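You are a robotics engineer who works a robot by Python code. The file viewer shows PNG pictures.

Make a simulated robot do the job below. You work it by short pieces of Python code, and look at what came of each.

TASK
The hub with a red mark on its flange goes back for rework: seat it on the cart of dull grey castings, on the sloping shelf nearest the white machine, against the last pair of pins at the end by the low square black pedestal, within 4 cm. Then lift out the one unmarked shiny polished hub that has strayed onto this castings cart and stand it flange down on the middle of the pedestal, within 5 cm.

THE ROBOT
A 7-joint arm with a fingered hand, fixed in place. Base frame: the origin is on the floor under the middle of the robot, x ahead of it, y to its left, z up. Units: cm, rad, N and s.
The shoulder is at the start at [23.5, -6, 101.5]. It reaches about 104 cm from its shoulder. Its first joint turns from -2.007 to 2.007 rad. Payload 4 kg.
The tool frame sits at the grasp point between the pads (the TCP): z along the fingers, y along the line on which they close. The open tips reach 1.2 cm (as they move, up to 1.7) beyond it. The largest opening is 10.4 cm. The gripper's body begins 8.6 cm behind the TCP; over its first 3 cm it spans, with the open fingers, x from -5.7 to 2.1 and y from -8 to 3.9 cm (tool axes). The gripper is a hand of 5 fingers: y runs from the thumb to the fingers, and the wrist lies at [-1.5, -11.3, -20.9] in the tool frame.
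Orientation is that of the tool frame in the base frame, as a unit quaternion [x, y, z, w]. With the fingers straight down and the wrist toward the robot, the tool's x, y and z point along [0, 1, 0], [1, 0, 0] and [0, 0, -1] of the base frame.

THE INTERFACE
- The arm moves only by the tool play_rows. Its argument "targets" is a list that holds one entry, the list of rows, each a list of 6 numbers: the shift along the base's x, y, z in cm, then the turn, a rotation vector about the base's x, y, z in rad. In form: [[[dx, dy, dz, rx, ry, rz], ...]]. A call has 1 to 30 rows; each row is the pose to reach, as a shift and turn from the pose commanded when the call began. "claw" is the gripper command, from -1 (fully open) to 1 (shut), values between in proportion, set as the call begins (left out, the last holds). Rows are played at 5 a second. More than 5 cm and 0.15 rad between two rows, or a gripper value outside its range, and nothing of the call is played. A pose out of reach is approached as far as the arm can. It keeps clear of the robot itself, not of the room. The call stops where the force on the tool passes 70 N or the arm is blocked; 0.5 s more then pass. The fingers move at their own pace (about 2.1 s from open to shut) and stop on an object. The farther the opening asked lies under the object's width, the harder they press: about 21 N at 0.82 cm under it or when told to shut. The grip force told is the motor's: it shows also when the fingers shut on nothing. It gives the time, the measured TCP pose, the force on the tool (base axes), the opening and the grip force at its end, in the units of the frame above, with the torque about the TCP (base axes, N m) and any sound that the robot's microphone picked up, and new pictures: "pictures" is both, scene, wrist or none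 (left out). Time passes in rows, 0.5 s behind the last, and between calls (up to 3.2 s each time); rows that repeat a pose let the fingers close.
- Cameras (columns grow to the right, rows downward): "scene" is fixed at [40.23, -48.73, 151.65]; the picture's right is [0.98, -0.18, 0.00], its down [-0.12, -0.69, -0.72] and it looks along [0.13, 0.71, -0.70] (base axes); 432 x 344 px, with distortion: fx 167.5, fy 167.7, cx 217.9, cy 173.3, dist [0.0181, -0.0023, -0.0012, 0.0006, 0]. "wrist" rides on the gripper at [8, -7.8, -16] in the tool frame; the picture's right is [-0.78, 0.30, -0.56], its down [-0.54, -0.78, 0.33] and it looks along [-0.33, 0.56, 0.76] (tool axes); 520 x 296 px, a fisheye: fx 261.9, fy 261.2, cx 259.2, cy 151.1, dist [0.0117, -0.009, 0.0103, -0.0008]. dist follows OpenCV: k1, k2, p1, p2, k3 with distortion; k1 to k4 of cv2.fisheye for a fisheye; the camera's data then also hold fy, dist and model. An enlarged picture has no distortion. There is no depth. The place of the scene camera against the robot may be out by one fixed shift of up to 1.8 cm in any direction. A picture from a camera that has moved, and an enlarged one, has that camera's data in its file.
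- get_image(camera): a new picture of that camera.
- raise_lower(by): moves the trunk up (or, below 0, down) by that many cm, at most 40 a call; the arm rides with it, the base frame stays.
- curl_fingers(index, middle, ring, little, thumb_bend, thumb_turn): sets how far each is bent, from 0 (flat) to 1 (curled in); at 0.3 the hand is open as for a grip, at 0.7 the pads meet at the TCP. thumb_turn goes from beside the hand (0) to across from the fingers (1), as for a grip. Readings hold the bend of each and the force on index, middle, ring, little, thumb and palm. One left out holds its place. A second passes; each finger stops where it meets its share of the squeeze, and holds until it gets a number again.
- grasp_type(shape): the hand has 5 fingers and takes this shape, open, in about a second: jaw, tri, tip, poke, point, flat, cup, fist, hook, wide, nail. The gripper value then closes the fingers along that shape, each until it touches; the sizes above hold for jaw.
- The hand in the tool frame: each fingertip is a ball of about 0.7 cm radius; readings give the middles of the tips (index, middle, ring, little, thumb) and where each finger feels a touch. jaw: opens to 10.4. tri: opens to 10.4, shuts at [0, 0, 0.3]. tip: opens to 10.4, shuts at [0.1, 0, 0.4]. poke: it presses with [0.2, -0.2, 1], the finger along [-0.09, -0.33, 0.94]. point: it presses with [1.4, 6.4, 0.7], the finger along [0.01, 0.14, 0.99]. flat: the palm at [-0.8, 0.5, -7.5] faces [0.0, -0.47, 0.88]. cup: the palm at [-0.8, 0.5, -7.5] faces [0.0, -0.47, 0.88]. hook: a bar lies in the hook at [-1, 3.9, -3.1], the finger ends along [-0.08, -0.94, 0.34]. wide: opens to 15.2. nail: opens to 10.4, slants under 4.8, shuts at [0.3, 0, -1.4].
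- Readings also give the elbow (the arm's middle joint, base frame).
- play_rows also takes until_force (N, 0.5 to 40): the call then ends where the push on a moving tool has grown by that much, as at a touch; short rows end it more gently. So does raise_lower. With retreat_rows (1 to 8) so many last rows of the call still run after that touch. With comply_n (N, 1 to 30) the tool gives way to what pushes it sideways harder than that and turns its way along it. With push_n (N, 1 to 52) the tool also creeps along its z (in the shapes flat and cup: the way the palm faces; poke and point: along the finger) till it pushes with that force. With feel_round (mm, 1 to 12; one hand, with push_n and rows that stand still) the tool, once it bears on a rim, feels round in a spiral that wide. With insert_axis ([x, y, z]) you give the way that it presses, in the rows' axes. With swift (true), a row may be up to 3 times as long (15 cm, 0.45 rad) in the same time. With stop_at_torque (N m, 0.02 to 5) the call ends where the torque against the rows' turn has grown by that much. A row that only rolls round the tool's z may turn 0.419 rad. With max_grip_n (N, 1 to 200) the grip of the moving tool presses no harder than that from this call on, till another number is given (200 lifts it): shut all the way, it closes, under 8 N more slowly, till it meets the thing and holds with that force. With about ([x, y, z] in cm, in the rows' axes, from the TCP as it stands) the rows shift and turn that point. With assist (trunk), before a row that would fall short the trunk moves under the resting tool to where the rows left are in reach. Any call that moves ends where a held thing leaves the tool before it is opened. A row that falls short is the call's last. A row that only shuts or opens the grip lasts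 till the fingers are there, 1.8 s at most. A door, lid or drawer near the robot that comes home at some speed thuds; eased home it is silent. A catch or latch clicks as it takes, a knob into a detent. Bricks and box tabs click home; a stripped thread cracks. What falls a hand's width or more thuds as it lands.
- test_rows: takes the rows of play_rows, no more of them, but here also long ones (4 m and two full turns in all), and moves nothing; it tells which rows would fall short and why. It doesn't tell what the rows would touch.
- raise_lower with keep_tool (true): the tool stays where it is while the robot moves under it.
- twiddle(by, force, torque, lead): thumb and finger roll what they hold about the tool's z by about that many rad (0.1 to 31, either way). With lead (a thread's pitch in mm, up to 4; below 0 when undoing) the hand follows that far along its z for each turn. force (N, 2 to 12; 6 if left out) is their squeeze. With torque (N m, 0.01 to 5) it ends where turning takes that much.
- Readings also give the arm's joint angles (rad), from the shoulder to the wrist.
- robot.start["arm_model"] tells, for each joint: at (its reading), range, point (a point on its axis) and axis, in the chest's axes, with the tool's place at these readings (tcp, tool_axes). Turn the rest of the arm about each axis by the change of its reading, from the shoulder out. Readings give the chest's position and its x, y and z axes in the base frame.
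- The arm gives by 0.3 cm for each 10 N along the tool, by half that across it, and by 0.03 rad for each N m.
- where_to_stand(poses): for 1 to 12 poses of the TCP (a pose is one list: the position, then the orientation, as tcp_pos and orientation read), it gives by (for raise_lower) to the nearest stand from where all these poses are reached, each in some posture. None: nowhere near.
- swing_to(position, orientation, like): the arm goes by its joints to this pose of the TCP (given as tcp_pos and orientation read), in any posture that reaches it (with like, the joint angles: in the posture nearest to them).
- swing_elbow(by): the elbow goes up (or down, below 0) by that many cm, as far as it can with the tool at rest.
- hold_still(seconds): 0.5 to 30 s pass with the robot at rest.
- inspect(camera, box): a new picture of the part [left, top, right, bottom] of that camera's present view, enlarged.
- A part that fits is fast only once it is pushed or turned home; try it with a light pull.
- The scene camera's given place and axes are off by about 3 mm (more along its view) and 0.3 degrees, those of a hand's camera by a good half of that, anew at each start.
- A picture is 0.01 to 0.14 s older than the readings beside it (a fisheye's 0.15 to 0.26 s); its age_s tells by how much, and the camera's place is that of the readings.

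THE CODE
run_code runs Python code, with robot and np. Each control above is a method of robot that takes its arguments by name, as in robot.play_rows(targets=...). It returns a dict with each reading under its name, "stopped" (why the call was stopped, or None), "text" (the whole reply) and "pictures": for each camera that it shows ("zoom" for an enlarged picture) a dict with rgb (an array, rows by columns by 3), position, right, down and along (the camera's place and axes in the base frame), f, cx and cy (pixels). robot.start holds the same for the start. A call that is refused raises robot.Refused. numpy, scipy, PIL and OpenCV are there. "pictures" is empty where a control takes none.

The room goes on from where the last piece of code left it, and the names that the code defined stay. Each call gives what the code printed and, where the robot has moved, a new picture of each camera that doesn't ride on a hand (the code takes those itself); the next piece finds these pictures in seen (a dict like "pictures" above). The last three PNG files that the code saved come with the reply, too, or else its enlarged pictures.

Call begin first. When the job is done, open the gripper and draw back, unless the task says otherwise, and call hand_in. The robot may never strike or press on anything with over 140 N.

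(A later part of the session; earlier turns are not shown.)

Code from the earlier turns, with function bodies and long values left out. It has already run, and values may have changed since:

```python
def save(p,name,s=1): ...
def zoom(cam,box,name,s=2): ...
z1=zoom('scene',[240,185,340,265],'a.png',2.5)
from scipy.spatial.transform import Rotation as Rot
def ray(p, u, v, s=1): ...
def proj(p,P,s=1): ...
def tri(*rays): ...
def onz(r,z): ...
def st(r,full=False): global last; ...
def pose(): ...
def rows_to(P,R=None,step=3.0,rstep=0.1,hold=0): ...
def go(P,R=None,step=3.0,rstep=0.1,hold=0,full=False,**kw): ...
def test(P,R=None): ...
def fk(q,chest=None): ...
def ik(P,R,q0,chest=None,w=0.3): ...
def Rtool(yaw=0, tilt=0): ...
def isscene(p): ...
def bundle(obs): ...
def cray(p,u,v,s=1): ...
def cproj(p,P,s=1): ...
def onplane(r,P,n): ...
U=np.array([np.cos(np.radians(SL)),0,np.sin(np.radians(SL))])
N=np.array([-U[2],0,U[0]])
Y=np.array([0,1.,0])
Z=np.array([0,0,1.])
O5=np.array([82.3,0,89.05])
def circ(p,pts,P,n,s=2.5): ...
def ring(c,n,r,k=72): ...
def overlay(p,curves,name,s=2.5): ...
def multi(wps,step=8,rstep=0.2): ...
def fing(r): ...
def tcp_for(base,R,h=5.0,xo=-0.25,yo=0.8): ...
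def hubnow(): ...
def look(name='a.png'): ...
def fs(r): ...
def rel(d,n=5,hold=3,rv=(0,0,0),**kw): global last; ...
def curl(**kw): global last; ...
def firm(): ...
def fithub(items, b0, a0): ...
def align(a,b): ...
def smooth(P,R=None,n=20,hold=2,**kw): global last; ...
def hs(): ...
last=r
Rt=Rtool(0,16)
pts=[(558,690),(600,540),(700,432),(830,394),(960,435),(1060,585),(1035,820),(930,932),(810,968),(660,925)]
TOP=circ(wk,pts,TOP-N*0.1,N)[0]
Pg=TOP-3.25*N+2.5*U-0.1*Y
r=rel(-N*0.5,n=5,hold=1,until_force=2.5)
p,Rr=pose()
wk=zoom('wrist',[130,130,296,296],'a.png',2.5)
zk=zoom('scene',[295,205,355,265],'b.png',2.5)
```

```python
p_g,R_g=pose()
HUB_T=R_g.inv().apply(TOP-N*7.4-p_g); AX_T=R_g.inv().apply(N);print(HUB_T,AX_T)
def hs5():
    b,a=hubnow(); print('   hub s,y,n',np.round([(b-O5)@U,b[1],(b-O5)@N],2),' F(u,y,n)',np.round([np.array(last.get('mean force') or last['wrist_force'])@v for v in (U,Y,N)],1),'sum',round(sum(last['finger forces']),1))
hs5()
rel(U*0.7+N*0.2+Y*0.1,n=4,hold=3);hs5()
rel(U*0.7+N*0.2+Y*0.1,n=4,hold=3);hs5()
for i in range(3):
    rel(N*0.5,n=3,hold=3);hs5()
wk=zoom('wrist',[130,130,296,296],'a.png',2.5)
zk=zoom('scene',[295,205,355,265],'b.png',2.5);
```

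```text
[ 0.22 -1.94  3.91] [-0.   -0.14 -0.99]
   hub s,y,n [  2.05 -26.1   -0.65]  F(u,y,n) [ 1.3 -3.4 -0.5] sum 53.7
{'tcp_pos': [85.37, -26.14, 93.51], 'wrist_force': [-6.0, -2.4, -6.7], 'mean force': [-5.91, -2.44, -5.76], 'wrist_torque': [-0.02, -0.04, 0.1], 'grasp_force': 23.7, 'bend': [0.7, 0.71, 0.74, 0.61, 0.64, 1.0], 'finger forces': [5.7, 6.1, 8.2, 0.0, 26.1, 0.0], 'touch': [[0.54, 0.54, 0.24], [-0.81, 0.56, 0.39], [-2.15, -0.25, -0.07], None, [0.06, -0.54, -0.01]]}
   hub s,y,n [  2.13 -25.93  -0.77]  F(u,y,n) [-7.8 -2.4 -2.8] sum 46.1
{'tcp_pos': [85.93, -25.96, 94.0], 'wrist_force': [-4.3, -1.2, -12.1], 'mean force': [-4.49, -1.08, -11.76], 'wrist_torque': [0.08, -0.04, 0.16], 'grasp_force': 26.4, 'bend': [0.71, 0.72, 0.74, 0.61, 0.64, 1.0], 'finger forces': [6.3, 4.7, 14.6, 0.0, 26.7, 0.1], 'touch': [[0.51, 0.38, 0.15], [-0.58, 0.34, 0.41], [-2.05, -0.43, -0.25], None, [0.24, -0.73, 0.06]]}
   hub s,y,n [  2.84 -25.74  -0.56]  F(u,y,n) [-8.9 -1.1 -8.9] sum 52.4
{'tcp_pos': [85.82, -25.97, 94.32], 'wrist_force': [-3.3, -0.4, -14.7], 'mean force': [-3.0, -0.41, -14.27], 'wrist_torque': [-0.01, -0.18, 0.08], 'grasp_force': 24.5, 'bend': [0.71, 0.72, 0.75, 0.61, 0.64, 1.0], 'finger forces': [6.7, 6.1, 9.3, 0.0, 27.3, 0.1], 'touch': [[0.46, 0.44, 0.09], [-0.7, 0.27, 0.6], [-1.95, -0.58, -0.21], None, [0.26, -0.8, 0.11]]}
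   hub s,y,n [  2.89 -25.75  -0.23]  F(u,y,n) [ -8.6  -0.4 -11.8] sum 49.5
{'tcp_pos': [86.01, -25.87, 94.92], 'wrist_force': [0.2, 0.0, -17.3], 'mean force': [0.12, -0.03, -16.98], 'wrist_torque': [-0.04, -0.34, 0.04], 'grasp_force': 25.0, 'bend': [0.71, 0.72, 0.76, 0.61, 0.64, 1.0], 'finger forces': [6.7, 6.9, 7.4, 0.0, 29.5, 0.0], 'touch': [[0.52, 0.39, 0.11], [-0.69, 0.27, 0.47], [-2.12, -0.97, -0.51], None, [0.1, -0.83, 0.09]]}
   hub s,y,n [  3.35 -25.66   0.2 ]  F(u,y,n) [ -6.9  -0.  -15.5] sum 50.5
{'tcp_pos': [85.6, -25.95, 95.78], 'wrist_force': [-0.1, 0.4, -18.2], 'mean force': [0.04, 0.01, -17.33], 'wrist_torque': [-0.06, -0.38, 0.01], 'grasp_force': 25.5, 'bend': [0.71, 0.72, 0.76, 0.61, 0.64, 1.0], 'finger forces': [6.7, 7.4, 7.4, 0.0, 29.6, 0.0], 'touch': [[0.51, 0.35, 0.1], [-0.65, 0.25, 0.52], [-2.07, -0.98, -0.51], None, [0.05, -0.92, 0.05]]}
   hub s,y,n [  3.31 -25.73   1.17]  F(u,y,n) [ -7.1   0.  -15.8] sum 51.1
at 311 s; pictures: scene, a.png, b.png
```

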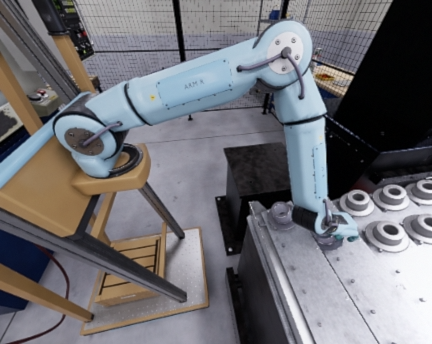

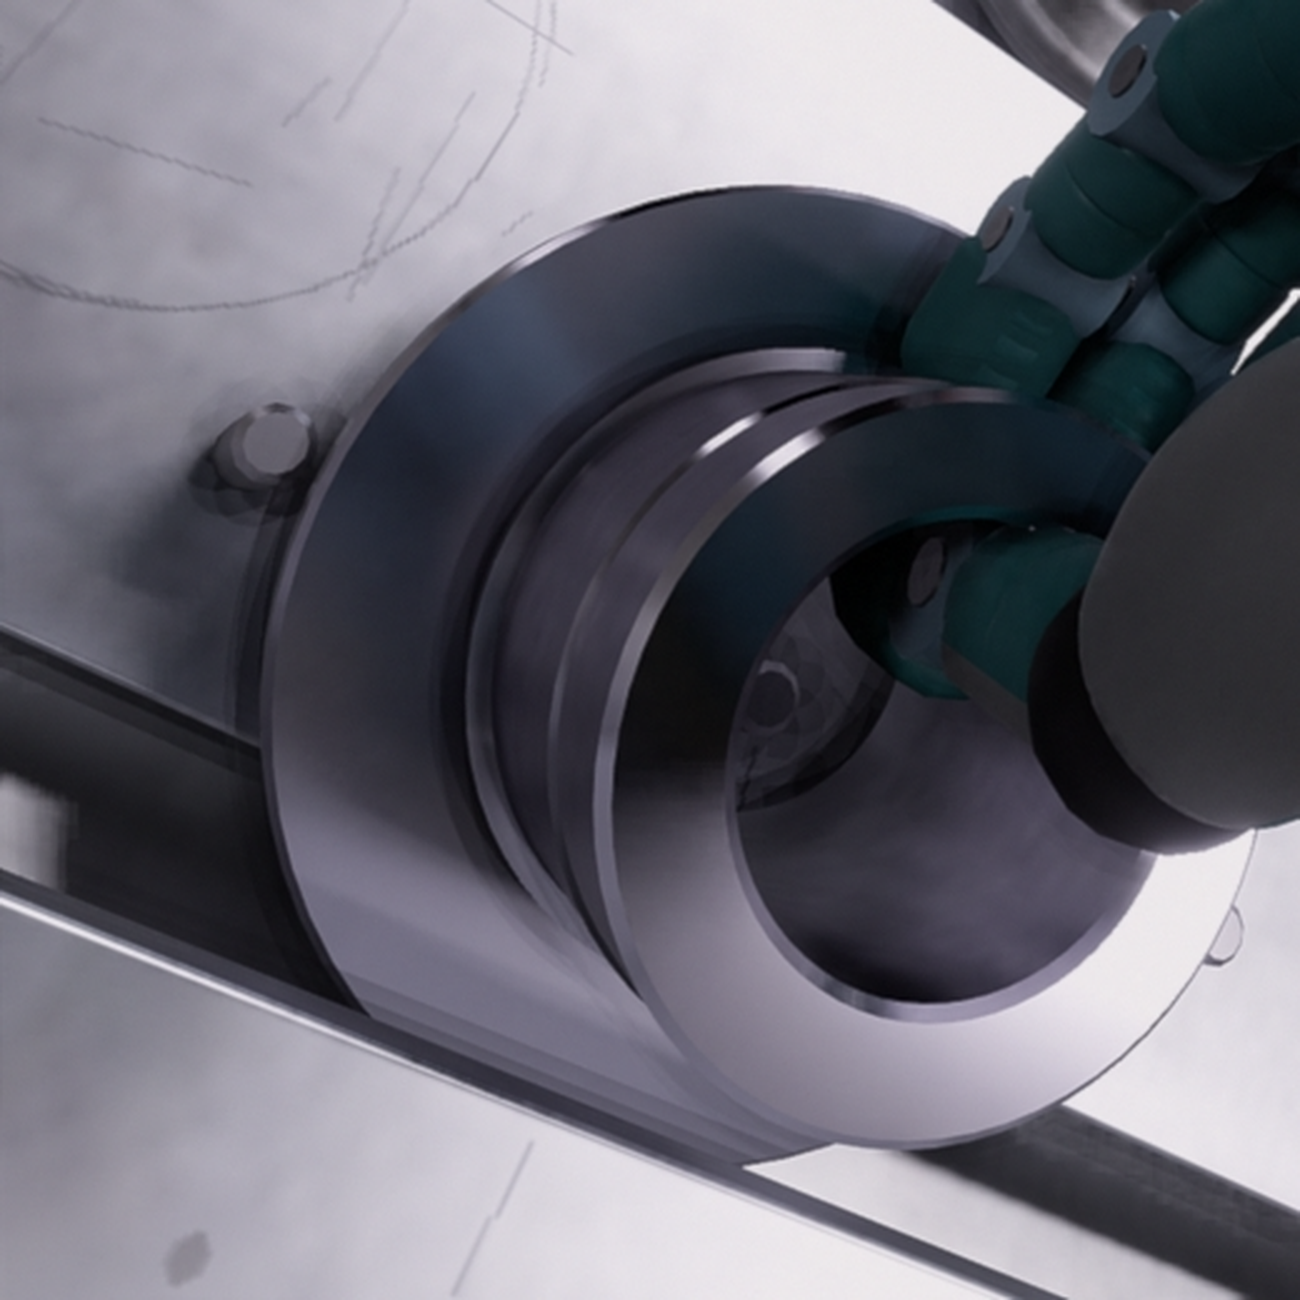

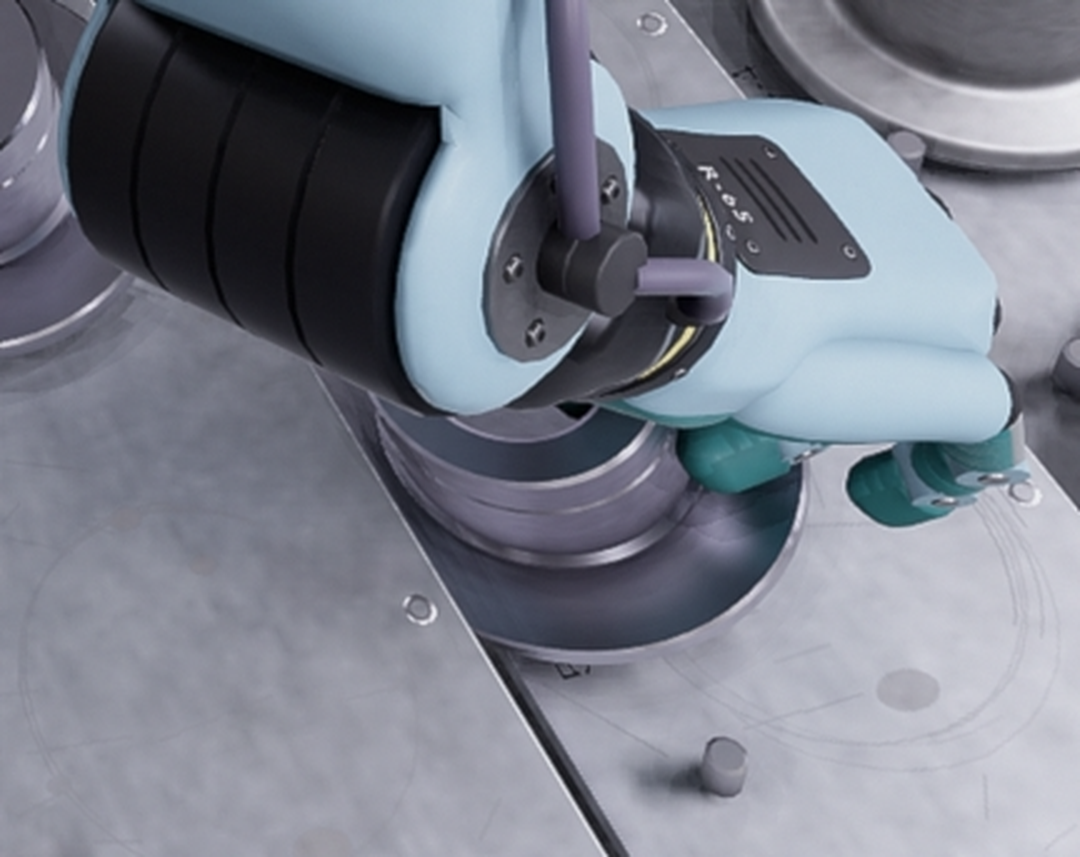

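```python
b,a=fithub([(wk,7.4,3.28,[(594,800),(630,640),(700,530),(800,437),(965,388),(1145,450),(640,1000),(770,1115),(910,1148),(1100,1075),(1205,955),(1256,835)]),
 (wk,1.55,5.62,[(261,700),(305,500),(420,335),(580,228),(770,184),(965,233),(290,890),(368,1014),(750,1163)]),
 (zk,7.4,3.28,[(375,400),(440,462),(535,489),(620,460),(655,425)]),
 (zk,1.55,5.62,[(480,638),(600,658),(720,620),(785,550),(808,480)])],*hubnow())
p,Rr=pose(); HUB_T=Rr.inv().apply(b-p); AX_T=Rr.inv().apply(a); print(HUB_T,AX_T)
def clear():
    b,a=hubnow(); lo=ring(b+a*0.7,a,5.62); hi=ring(b+a*1.55,a,5.62)
    i=np.argmin((hi-O5)@U); print('   flange low n',round(((lo-O5)@N).min(),2),' downslope edge s,n',round((hi[i]-O5)@U,2),round((hi[i]-O5)@N,2))
hs5();clear()
rel(N*2.0-Y*0.3,n=8,hold=3,until_force=4);hs5();clear()
rel(N*0.5+U*2.6,n=10,hold=3,until_force=4);hs5();clear()
wk=zoom('wrist',[130,130,296,296],'a.png',2.5)
zk=zoom('scene',[295,205,355,265],'b.png',2.5);
```

```text
fit [ 85.32 -25.32  91.08] [-0.54  0.03  0.84] tilt 32.9 res [-0.08 -0.11 -0.14 -0.1  -0.09 -0.08 -0.05 -0.1  -0.07 -0.08 -0.1  -0.08 -0.08 -0.05 -0.06 -0.08 -0.01  0.04 -0.06 -0.1   0.06  0.01 -0.03 -0.01
 -0.11 -0.08  0.01 -0.07 -0.19 -0.21 -0.11]
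[ 0.62 -1.59  4.44] [ 0.03 -0.28 -0.96]
   hub s,y,n [  3.59 -25.32   0.6 ]  F(u,y,n) [ -7.1   0.  -15.8] sum 51.1
   flange low n 0.45  downslope edge s,n -2.19 1.31
{'tcp_pos': [84.74, -26.16, 97.81], 'wrist_force': [-0.3, -0.3, -18.0], 'mean force': [0.06, 0.22, -17.59], 'wrist_torque': [-0.08, -0.38, 0.0], 'grasp_force': 25.4, 'bend': [0.71, 0.72, 0.76, 0.61, 0.64, 1.0], 'finger forces': [6.7, 7.3, 7.4, 0.0, 29.6, 0.0], 'touch': [[0.54, 0.37, 0.11], [-0.75, 0.28, 0.51], [-2.09, -1.0, -0.46], None, [0.09, -0.84, 0.05]]}
   hub s,y,n [  3.64 -25.54   2.8 ]  F(u,y,n) [ -7.2   0.2 -16. ] sum 51.0
   flange low n 2.66  downslope edge s,n -2.14 3.53
{'tcp_pos': [86.98, -26.25, 99.31], 'wrist_force': [-0.4, -0.4, -16.7], 'mean force': [-0.02, 0.12, -17.89], 'wrist_torque': [-0.08, -0.38, -0.01], 'grasp_force': 25.6, 'bend': [0.71, 0.72, 0.76, 0.61, 0.64, 1.0], 'finger forces': [6.7, 7.4, 7.3, 0.0, 29.6, 0.0], 'touch': [[0.49, 0.4, 0.06], [-0.7, 0.3, 0.54], [-2.15, -1.0, -0.44], None, [0.03, -0.94, 0.06]]}
   hub s,y,n [  6.3  -25.63   3.24]  F(u,y,n) [ -7.4   0.1 -16.3] sum 51.0
   flange low n 3.1  downslope edge s,n 0.52 3.97
at 316 s; pictures: scene, a.png, b.png
```

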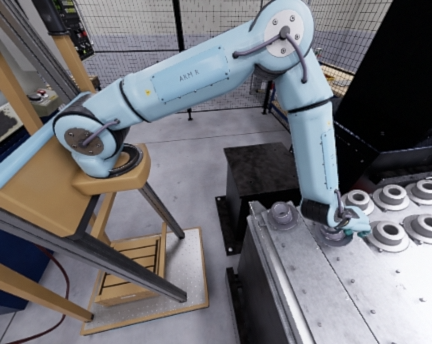

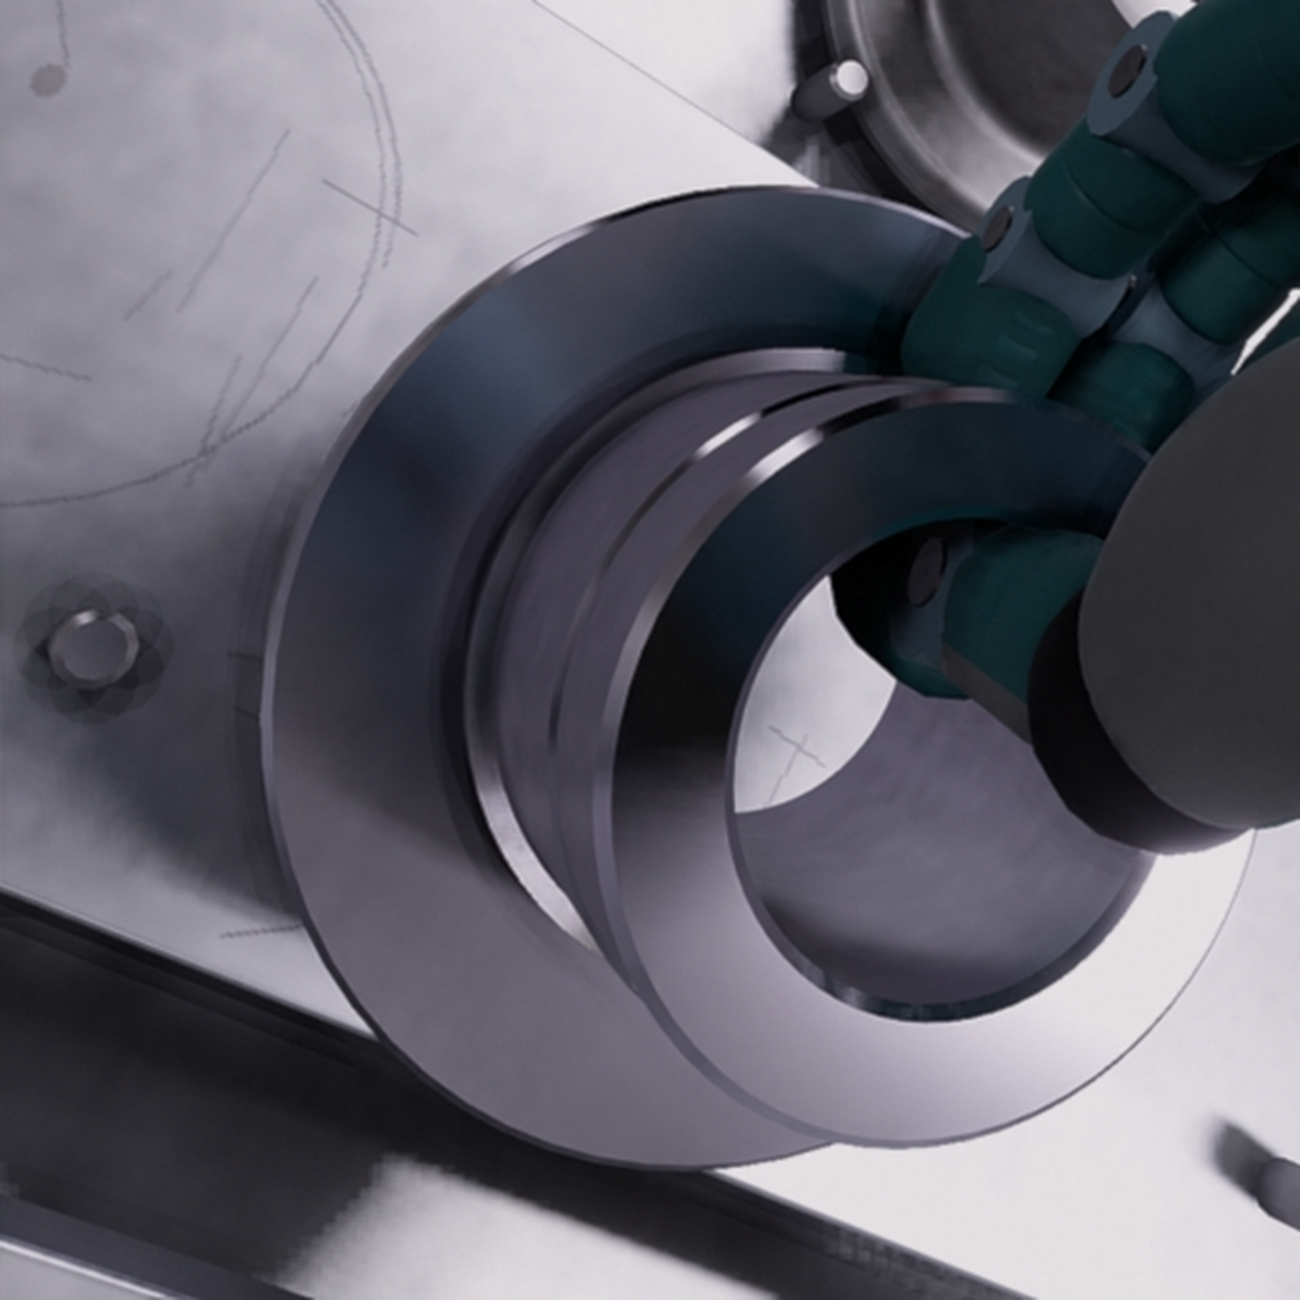

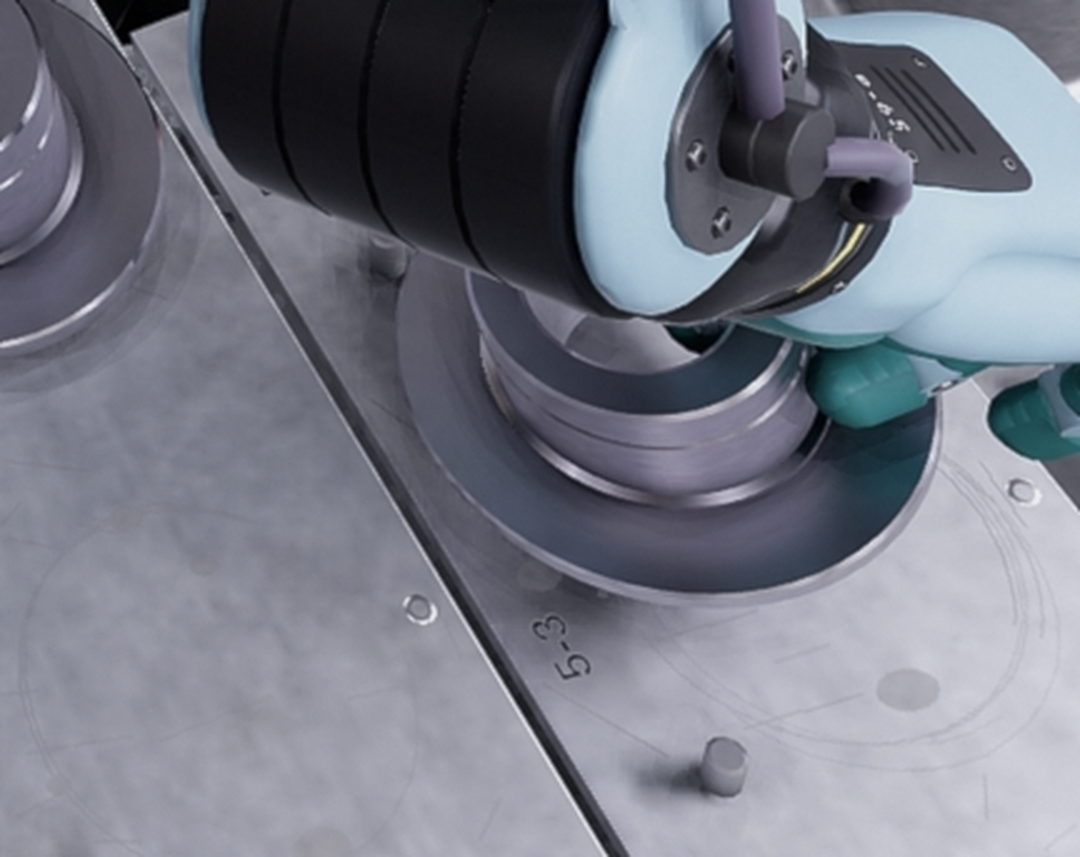

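```python
p,Rr=pose()
print(robot.test_rows(targets=[multi([([86,-26,111],Rr),([87,28,111],Rr)],step=5)])['text'])
smooth([86,-26,111],None,n=16,hold=1)
smooth([86.5,-10,111],None,n=16,hold=2)
wg=look()
```

```text
every row is in reach
fingertips at the last pose, as now bent (base frame): [[87.8, 28.7, 111.2], [87.5, 27.0, 111.4], [86.0, 25.6, 111.9], [88.6, 23.8, 112.7], [85.7, 28.4, 110.4]]
[0.059, 0.867, -0.459, 1.819, -0.838, -0.691, 0.785]
{'tcp_pos': [85.93, -26.01, 111.04], 'wrist_force': [0.0, -0.5, -17.7], 'mean force': None, 'wrist_torque': [-0.04, -0.35, -0.01], 'grasp_force': 25.3, 'bend': [0.71, 0.72, 0.76, 0.61, 0.64, 1.0], 'finger forces': [6.8, 7.5, 7.3, 0.0, 29.7, 0.0], 'touch': [[0.55, 0.46, 0.14], [-0.68, 0.3, 0.46], [-2.13, -0.98, -0.52], None, [0.12, -0.95, 0.03]]}
[-0.279, 0.838, -0.497, 1.932, -0.487, -0.599, 0.67]
{'tcp_pos': [86.66, -9.85, 110.89], 'wrist_force': [-0.6, 0.0, -17.3], 'mean force': [-0.22, 0.02, -17.12], 'wrist_torque': [-0.07, -0.38, 0.0], 'grasp_force': 25.4, 'bend': [0.71, 0.72, 0.76, 0.61, 0.64, 1.0], 'finger forces': [6.8, 7.3, 7.3, 0.0, 29.4, 0.0], 'touch': [[0.49, 0.45, 0.08], [-0.72, 0.35, 0.57], [-2.19, -1.1, -0.49], None, [0.09, -0.9, -0.02]]}
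at 324 s; pictures: scene, a.png
```

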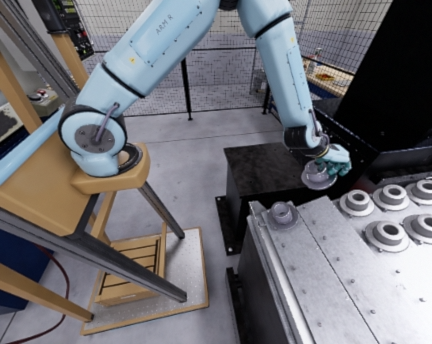

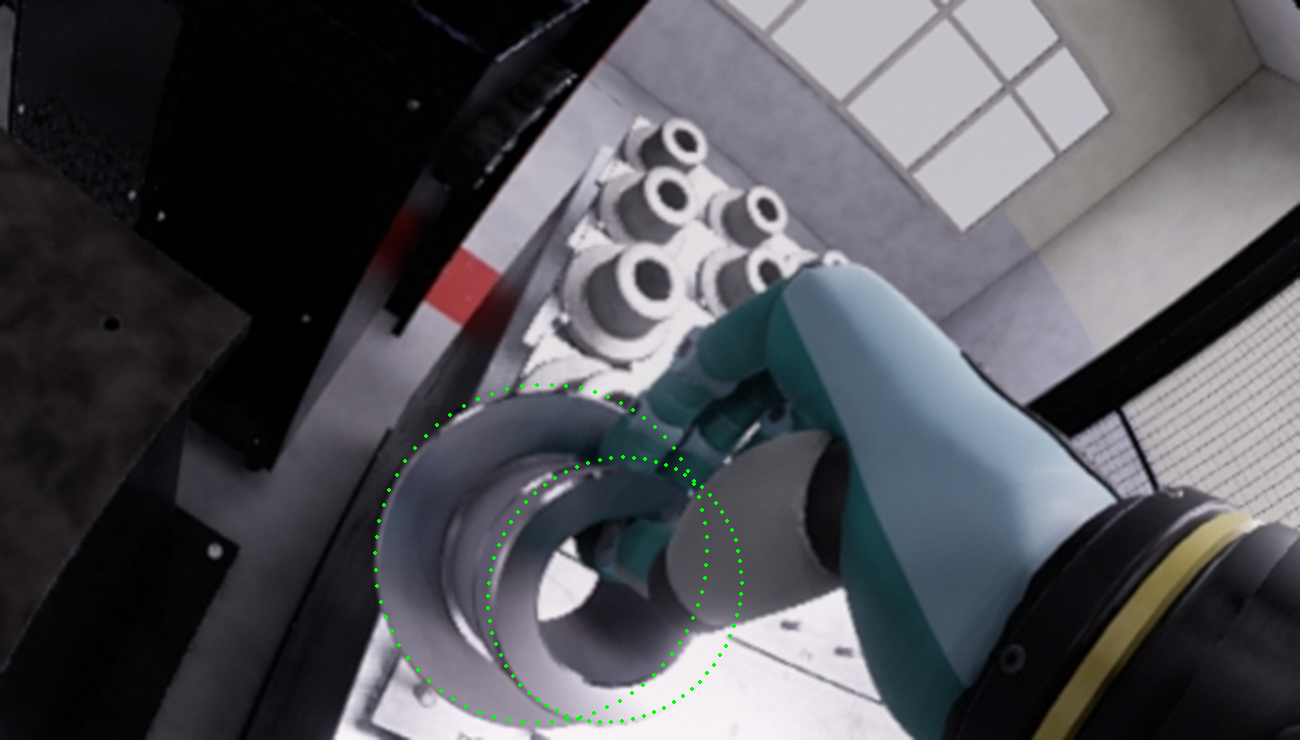

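```python
smooth([86,28,110],None,n=29,hold=1)
smooth([87,33,88],None,n=26,hold=2)
PED=np.array([89.5,37.45,72.3])
for yaw in (0,15):
    Rf=Rtool(yaw,-4); Pf=PED+Rf.apply([0,2.5,-3.6])
    print(robot.where_to_stand(poses=[list(Pf)+list(Rf.as_quat()),list(Pf+Z*12)+list(Rf.as_quat()),list(Pf+Z*4)+list(Rtool(yaw,16).as_quat())])['text'])
    for dz,cx in ((30,18.25),(15,22),(0,23.5),(-10,23.5)):
        for R in (Rf,Rtool(yaw,16)):
            q,e=ik(Pf,R,np.array(last['joint angles']),np.array([cx,0,101.5+dz]));print(yaw,dz,q,round(e,2))
```

```text
[-1.052, 1.063, -0.742, 1.632, 0.251, -0.122, 0.611]
{'tcp_pos': [85.88, 28.06, 110.03], 'wrist_force': [-0.6, -0.2, -17.6], 'mean force': None, 'wrist_torque': [-0.09, -0.37, 0.04], 'grasp_force': 24.8, 'bend': [0.71, 0.72, 0.76, 0.61, 0.64, 1.0], 'finger forces': [6.9, 7.5, 7.2, 0.1, 29.3, 0.0], 'touch': [[0.45, 0.38, 0.05], [-0.69, 0.33, 0.52], [-2.09, -1.1, -0.59], None, [0.03, -0.88, 0.02]]}
[-1.077, 1.595, -0.826, 1.244, 0.524, -0.094, 0.737]
{'tcp_pos': [87.06, 32.89, 87.99], 'wrist_force': [-0.3, 0.2, -17.5], 'mean force': [-0.27, -0.26, -17.68], 'wrist_torque': [-0.08, -0.37, 0.01], 'grasp_force': 25.4, 'bend': [0.71, 0.72, 0.76, 0.61, 0.64, 1.0], 'finger forces': [6.8, 7.3, 7.5, 0.1, 29.3, 0.1], 'touch': [[0.51, 0.46, 0.07], [-0.68, 0.29, 0.51], [-2.15, -1.09, -0.44], None, [0.04, -1.02, 0.01]]}
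by: -40.0
0 30 [-0.65  1.93 -0.8   0.2   0.39  0.55  0.83] 3.14
0 30 [-0.6   1.98  0.3   0.21  1.49 -0.54 -1.43] 0.58
0 15 [-0.85  1.5  -0.65  0.86  0.46  0.44  0.54] 0.0
0 15 [-1.1   1.6  -0.92  1.12  0.52  0.07  0.79] 0.0
0 0 [-0.92  1.21 -0.64  1.1   0.42  0.5   0.47] 0.0
0 0 [-1.15  1.27 -0.86  1.35  0.41  0.09  0.67] 0.0
0 -10 [-0.93  1.08 -0.69  1.09  0.39  0.63  0.45] 0.0
0 -10 [-1.16  1.11 -0.88  1.38  0.34  0.19  0.63] 0.0
by: -40.0
15 30 [-0.61  1.93 -0.66  0.2   0.5   0.46  0.38] 2.7
15 30 [-0.76  2.01 -1.14  0.33  0.32  0.2   1.02] 0.03
15 15 [-0.73  1.43 -0.37  0.91  0.38  0.3   0.19] 0.0
15 15 [-0.98  1.48 -0.66  1.16  0.29 -0.13  0.55] 0.0
15 0 [-0.79  1.13 -0.4   1.14  0.37  0.38  0.14] 0.0
15 0 [-1.01  1.16 -0.62  1.39  0.2  -0.08  0.46] 0.0
15 -10 [-0.82  1.01 -0.48  1.13  0.4   0.52  0.12] 0.0
15 -10 [-1.01  0.99 -0.63  1.41  0.19  0.04  0.38] 0.0
at 336 s; pictures: scene
```

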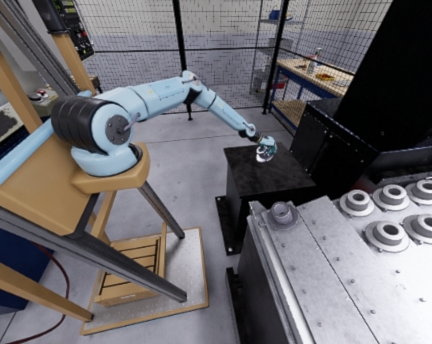

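```python
smooth([87,33.5,84],None,n=8,hold=1)
r=st(robot.raise_lower(by=-22,keep_tool=True));fs(r);print(r['chest position'])
wg=look()
```

```text
[-1.082, 1.709, -0.885, 1.143, 0.59, -0.054, 0.775]
{'tcp_pos': [86.83, 33.33, 84.03], 'wrist_force': [1.4, -0.8, -16.9], 'mean force': None, 'wrist_torque': [-0.07, -0.39, 0.0], 'grasp_force': 25.2, 'bend': [0.71, 0.72, 0.76, 0.61, 0.64, 1.0], 'finger forces': [6.8, 7.4, 7.4, 0.1, 29.3, 0.0], 'touch': [[0.55, 0.33, 0.11], [-0.62, 0.3, 0.56], [-2.15, -1.15, -0.48], None, [0.09, -0.88, -0.08]]}
stopped: None | time_s: 341.8 | tcp_pos: [86.94, 33.52, 84.19] | orientation: [0.7, 0.7, 0.099, 0.101] | wrist_force: [-0.3, -0.7, -17.3] | wrist_torque: [-0.09, -0.38, -0.05] | grip_width: 0.6 | grasp_force: 25.2 | joint angles: [-1.147, 1.438, -0.833, 1.421, 0.204, -0.105, 0.991] | elbow: [40.05, 31.45, 124.34] 
{'tcp_pos': [86.94, 33.52, 84.19], 'wrist_force': [-0.3, -0.7, -17.3], 'mean force': None, 'wrist_torque': [-0.09, -0.38, -0.05], 'grasp_force': 25.2, 'bend': [0.71, 0.72, 0.76, 0.61, 0.64, 1.0], 'finger forces': [6.9, 7.2, 7.4, 0.0, 29.1, 0.0], 'touch': [[0.53, 0.42, 0.11], [-0.72, 0.29, 0.51], [-2.02, -1.05, -0.64], None, [0.08, -0.87, 0.03]]}
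[20.16, 0.2, 121.42]
at 342 s; pictures: scene, a.png
```

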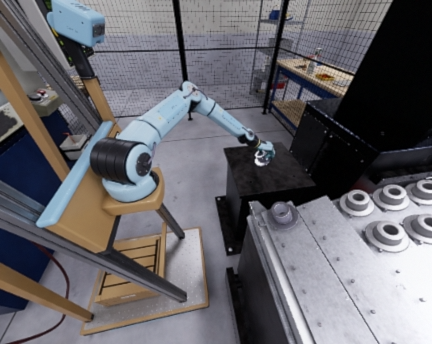

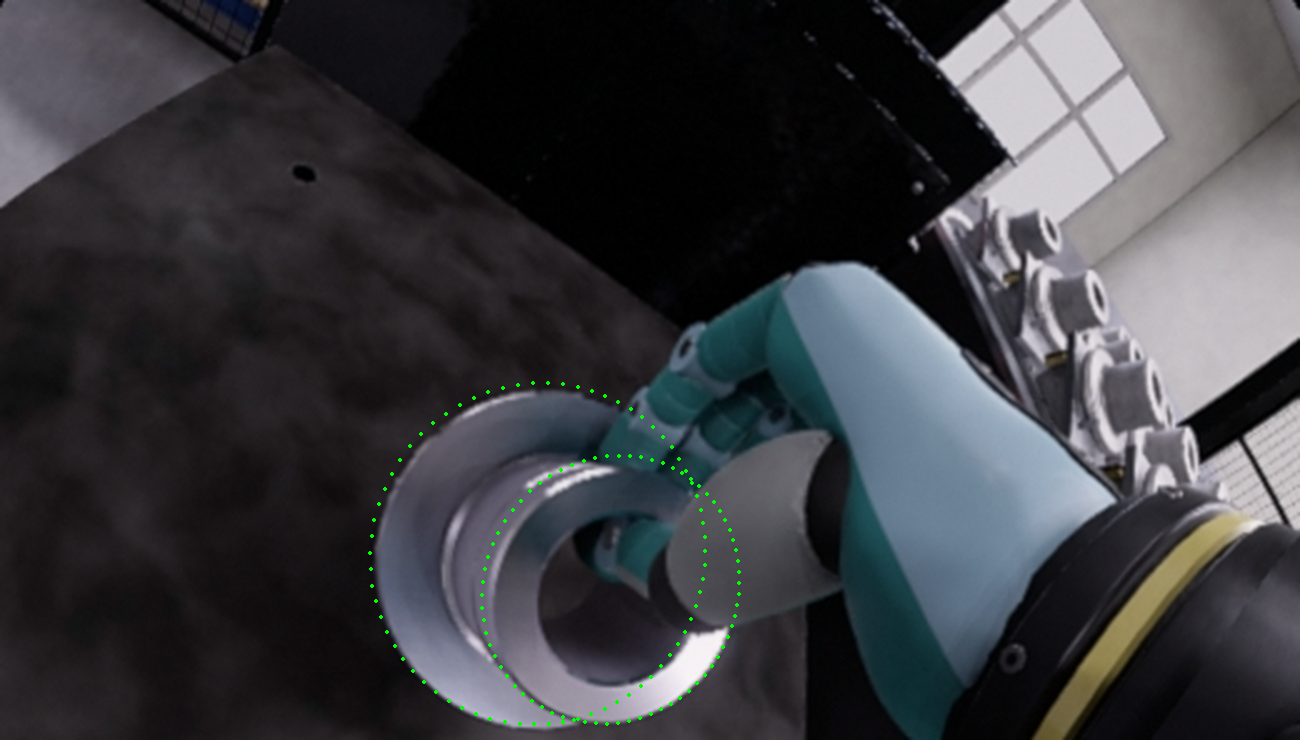

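```python
print(last['text'][-700:])
r=st(robot.raise_lower(by=-10,keep_tool=True));fs(r);print(r['chest position']);print(r['text'][-500:])
```

```text
rist_torque: [-0.09, -0.38, -0.05]
grip_width: 0.6
grasp_force: 25.2
shape: fingers
bend: [0.71, 0.72, 0.76, 0.61, 0.64, 1.0]
finger forces: [6.9, 7.2, 7.4, 0.0, 29.1, 0.0]
fingertips: [[0.57, 0.83, -0.02], [-1.12, 0.72, -0.17], [-2.38, -0.65, -1.15], [-4.35, 2.08, -1.21], [0.32, -1.37, 0.14]]
touch: [[0.53, 0.42, 0.11], [-0.72, 0.29, 0.51], [-2.02, -1.05, -0.64], -, [0.08, -0.87, 0.03]]
joint angles: [-1.147, 1.438, -0.833, 1.421, 0.204, -0.105, 0.991]
elbow: [40.05, 31.45, 124.34]
out of reach, approached as far as the arm can: row 1
trunk travel left (down, up): [-75.0, 16.0]
chest position: [20.16, 0.2, 121.42]
chest axes: [[1.0, 0.0, -0.0015], [0.0, 1.0, -0.0011], [0.0015, 0.0011, 1.0]]
stopped: None | time_s: 344.3 | tcp_pos: [86.97, 33.55, 84.19] | orientation: [0.7, 0.7, 0.099, 0.101] | wrist_force: [0.4, 0.1, -17.6] | wrist_torque: [-0.08, -0.36, 0.0] | grip_width: 0.6 | grasp_force: 24.6 | joint angles: [-1.208, 1.234, -0.866, 1.576, -0.192, -0.079, 1.278] | elbow: [39.24, 31.22, 123.31] 
{'tcp_pos': [86.97, 33.55, 84.19], 'wrist_force': [0.4, 0.1, -17.6], 'mean force': None, 'wrist_torque': [-0.08, -0.36, 0.0], 'grasp_force': 24.6, 'bend': [0.71, 0.72, 0.76, 0.61, 0.64, 1.0], 'finger forces': [6.7, 7.4, 7.5, 0.0, 29.1, 0.1], 'touch': [[0.48, 0.42, 0.05], [-0.7, 0.3, 0.57], [-2.12, -1.14, -0.56], None, [0.17, -0.94, -0.01]]}
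[21.94, 0.13, 111.46]
7.4, 7.5, 0.0, 29.1, 0.1]
fingertips: [[0.57, 0.83, -0.02], [-1.12, 0.72, -0.17], [-2.38, -0.65, -1.15], [-4.35, 2.08, -1.21], [0.32, -1.37, 0.14]]
touch: [[0.48, 0.42, 0.05], [-0.7, 0.3, 0.57], [-2.12, -1.14, -0.56], -, [0.17, -0.94, -0.01]]
joint angles: [-1.208, 1.234, -0.866, 1.576, -0.192, -0.079, 1.278]
elbow: [39.24, 31.22, 123.31]
trunk travel left (down, up): [-65.0, 26.0]
chest position: [21.94, 0.13, 111.46]
chest axes: [[1.0, 0.0, -0.0016], [0.0, 1.0, -0.0011], [0.0016, 0.0011, 1.0]]
at 344 s; pictures: scene
```

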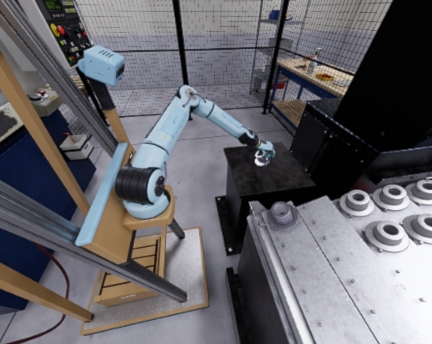

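```python
def edge():
    b,a=hubnow(); lo=ring(b+a*0.7,a,5.62,360); return lo[np.argmin(lo[:,2])]
b,a=hubnow(); E=edge(); p,Rr=pose()
h=np.array([a[0],a[1],0]);h/=np.linalg.norm(h)
Et=PED+h*5.62; Et[2]=74.6; print(E,Et,a)
smooth(p+Et-E,None,n=16,hold=2); print(edge())
r=rel([0,0,-3.0],n=15,hold=1,until_force=3); print(edge())
zoom('scene',[245,135,285,175],'b.png',2.5);
```

```text
[81.6  34.53 77.03] [83.89 37.8  74.6 ] [-0.54  0.03  0.84]
[-1.162, 1.311, -0.838, 1.403, -0.176, 0.014, 1.29]
{'tcp_pos': [89.14, 36.8, 81.82], 'wrist_force': [0.4, -1.4, -17.4], 'mean force': [0.37, -0.09, -17.51], 'wrist_torque': [-0.08, -0.35, 0.03], 'grasp_force': 25.4, 'bend': [0.71, 0.72, 0.76, 0.61, 0.64, 1.0], 'finger forces': [6.8, 7.3, 7.4, 0.1, 29.0, 0.0], 'touch': [[0.51, 0.5, 0.11], [-0.75, 0.32, 0.48], [-2.03, -1.11, -0.57], None, [0.08, -0.94, -0.01]]}
[83.77 37.78 74.66]
STOPPED stopped in row 11: the force on the tool changed by as much as was asked; the commanded pose now lies on the row's line, as far along as the tool got
{'tcp_pos': [89.2, 36.76, 79.98], 'wrist_force': [0.1, 0.2, -15.1], 'mean force': None, 'wrist_torque': [-0.04, -0.27, -0.05], 'grasp_force': 24.5, 'bend': [0.71, 0.72, 0.76, 0.61, 0.64, 1.0], 'finger forces': [6.7, 7.8, 6.6, 0.1, 28.2, 0.0], 'touch': [[0.53, 0.35, 0.11], [-0.73, 0.28, 0.48], [-2.08, -1.09, -0.58], None, [0.19, -0.79, 0.17]]}
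[83.81 37.74 72.83]
at 351 s; pictures: scene, b.png
```

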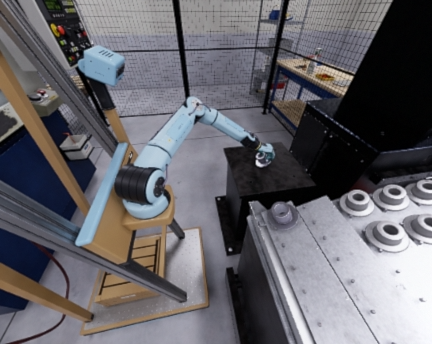

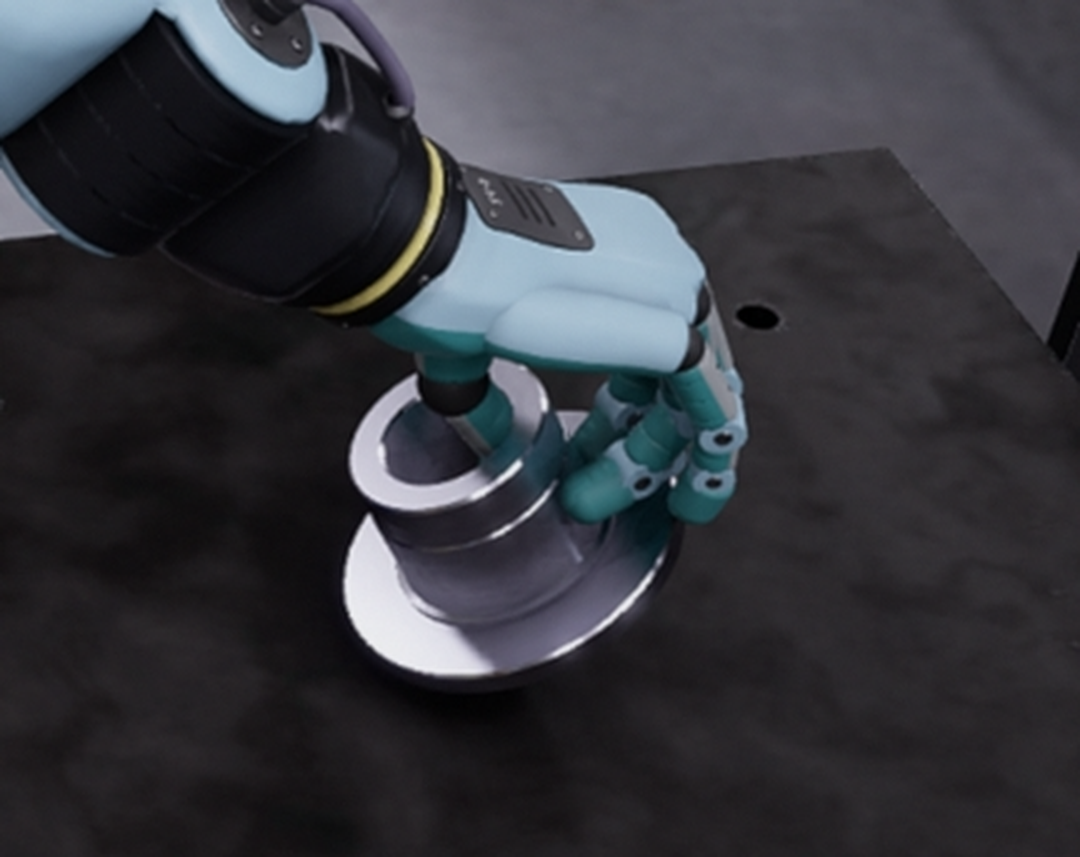

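```python
E=edge()
def pivot(deg,turn=True,n=10,dz=0):
    global last
    p,Rr=pose(); rows=[]
    for i in range(1,n+1):
        Q=Rot.from_euler('y',deg*i/n,degrees=True)
        rows.append(list(map(float,np.r_[Q.apply(p-E)+E-p+Z*dz*i/n,Q.as_rotvec()*(1 if turn else 0)])))
    r=robot.play_rows(targets=[rows+[rows[-1]]*3]); last=r
    if r['stopped'] or 'out of reach' in r['text']: print(r['text'])
    print(r['joint angles']); fs(r)
pivot(10,dz=-0.1); pivot(10,dz=-0.1)
zoom('scene',[245,135,285,175],'b.png',2.5);
```

```text
[-0.939, 1.251, -0.55, 1.244, -0.253, 0.176, 1.131]
{'tcp_pos': [90.29, 36.64, 79.01], 'wrist_force': [-1.2, 0.9, -13.7], 'mean force': [-0.43, 0.15, -14.25], 'wrist_torque': [-0.05, -0.2, 0.02], 'grasp_force': 23.8, 'bend': [0.71, 0.72, 0.76, 0.61, 0.64, 1.0], 'finger forces': [7.8, 7.9, 5.9, 0.0, 26.4, 0.0], 'touch': [[0.56, 0.52, 0.1], [-0.66, 0.22, 0.5], [-2.09, -1.14, -0.56], None, [0.06, -0.78, 0.07]]}
[-0.73, 1.258, -0.269, 1.047, -0.258, 0.403, 0.913]
{'tcp_pos': [91.22, 36.6, 77.81], 'wrist_force': [1.2, -2.0, -9.9], 'mean force': [0.83, -1.45, -10.46], 'wrist_torque': [0.04, -0.08, 0.05], 'grasp_force': 26.7, 'bend': [0.71, 0.72, 0.78, 0.61, 0.65, 1.0], 'finger forces': [8.8, 9.2, 9.4, 0.1, 25.5, 0.0], 'touch': [[0.58, 0.57, 0.13], [-0.67, 0.34, 0.46], [-2.14, -1.27, -0.92], None, [0.11, -0.73, 0.05]]}
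at 356 s; pictures: scene, b.png
```

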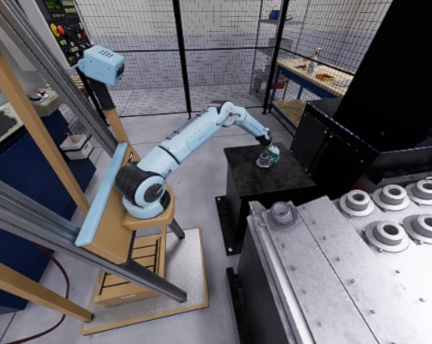

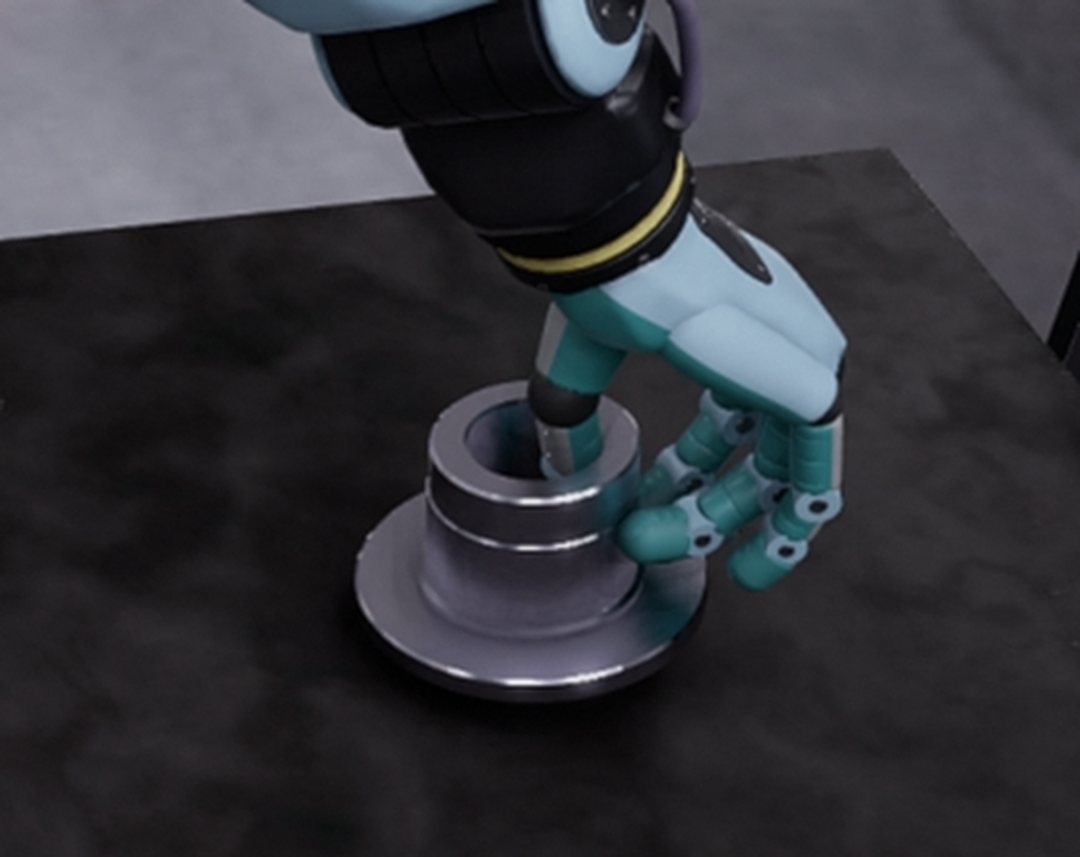

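```python
for i in range(8):
    pivot(3,turn=False,n=3)
    if last['mean force'][2]>-2.5: break
zoom('scene',[245,135,285,175],'b.png',2.5);
```

```text
[-0.721, 1.272, -0.26, 1.028, -0.257, 0.408, 0.904]
{'tcp_pos': [91.44, 36.69, 77.28], 'wrist_force': [1.1, -1.8, -9.0], 'mean force': [0.14, -1.97, -9.18], 'wrist_torque': [0.03, 0.05, 0.12], 'grasp_force': 25.4, 'bend': [0.71, 0.72, 0.78, 0.61, 0.65, 1.0], 'finger forces': [8.2, 7.0, 11.1, 0.1, 25.2, 0.1], 'touch': [[0.58, 0.56, 0.09], [-0.79, 0.38, 0.39], [-2.1, -1.29, -0.86], None, [0.09, -0.7, 0.08]]}
[-0.717, 1.283, -0.258, 1.016, -0.255, 0.408, 0.902]
{'tcp_pos': [91.62, 36.56, 76.8], 'wrist_force': [-0.1, -2.5, -8.0], 'mean force': [-0.25, -2.54, -7.93], 'wrist_torque': [0.12, 0.02, 0.17], 'grasp_force': 27.6, 'bend': [0.7, 0.72, 0.78, 0.61, 0.65, 1.0], 'finger forces': [8.7, 6.2, 13.5, 0.1, 25.7, 0.0], 'touch': [[0.63, 0.53, 0.16], [-0.77, 0.26, 0.34], [-2.05, -1.31, -0.96], None, [0.11, -0.71, 0.15]]}
[-0.714, 1.29, -0.255, 1.005, -0.253, 0.412, 0.899]
{'tcp_pos': [91.62, 36.65, 76.67], 'wrist_force': [-3.6, -1.6, -3.0], 'mean force': [-3.46, -2.05, -3.14], 'wrist_torque': [0.13, 0.03, 0.11], 'grasp_force': 27.9, 'bend': [0.7, 0.72, 0.78, 0.61, 0.65, 1.0], 'finger forces': [7.9, 6.7, 13.2, 0.0, 27.9, 0.0], 'touch': [[0.55, 0.65, 0.08], [-0.7, 0.37, 0.38], [-2.07, -1.29, -0.92], None, [0.12, -0.73, 0.13]]}
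[-0.709, 1.3, -0.253, 0.984, -0.253, 0.419, 0.895]
{'tcp_pos': [92.17, 36.8, 76.56], 'wrist_force': [-4.4, -3.0, 2.8], 'mean force': [-5.09, -2.73, 2.47], 'wrist_torque': [0.14, 0.04, 0.2], 'grasp_force': 29.4, 'bend': [0.71, 0.72, 0.78, 0.61, 0.64, 1.0], 'finger forces': [7.8, 6.8, 14.9, 0.0, 28.8, 0.1], 'touch': [[0.63, 0.62, 0.12], [-0.73, 0.15, 0.27], [-2.07, -1.27, -1.0], None, [0.07, -0.68, 0.09]]}
at 362 s; pictures: scene, b.png
```

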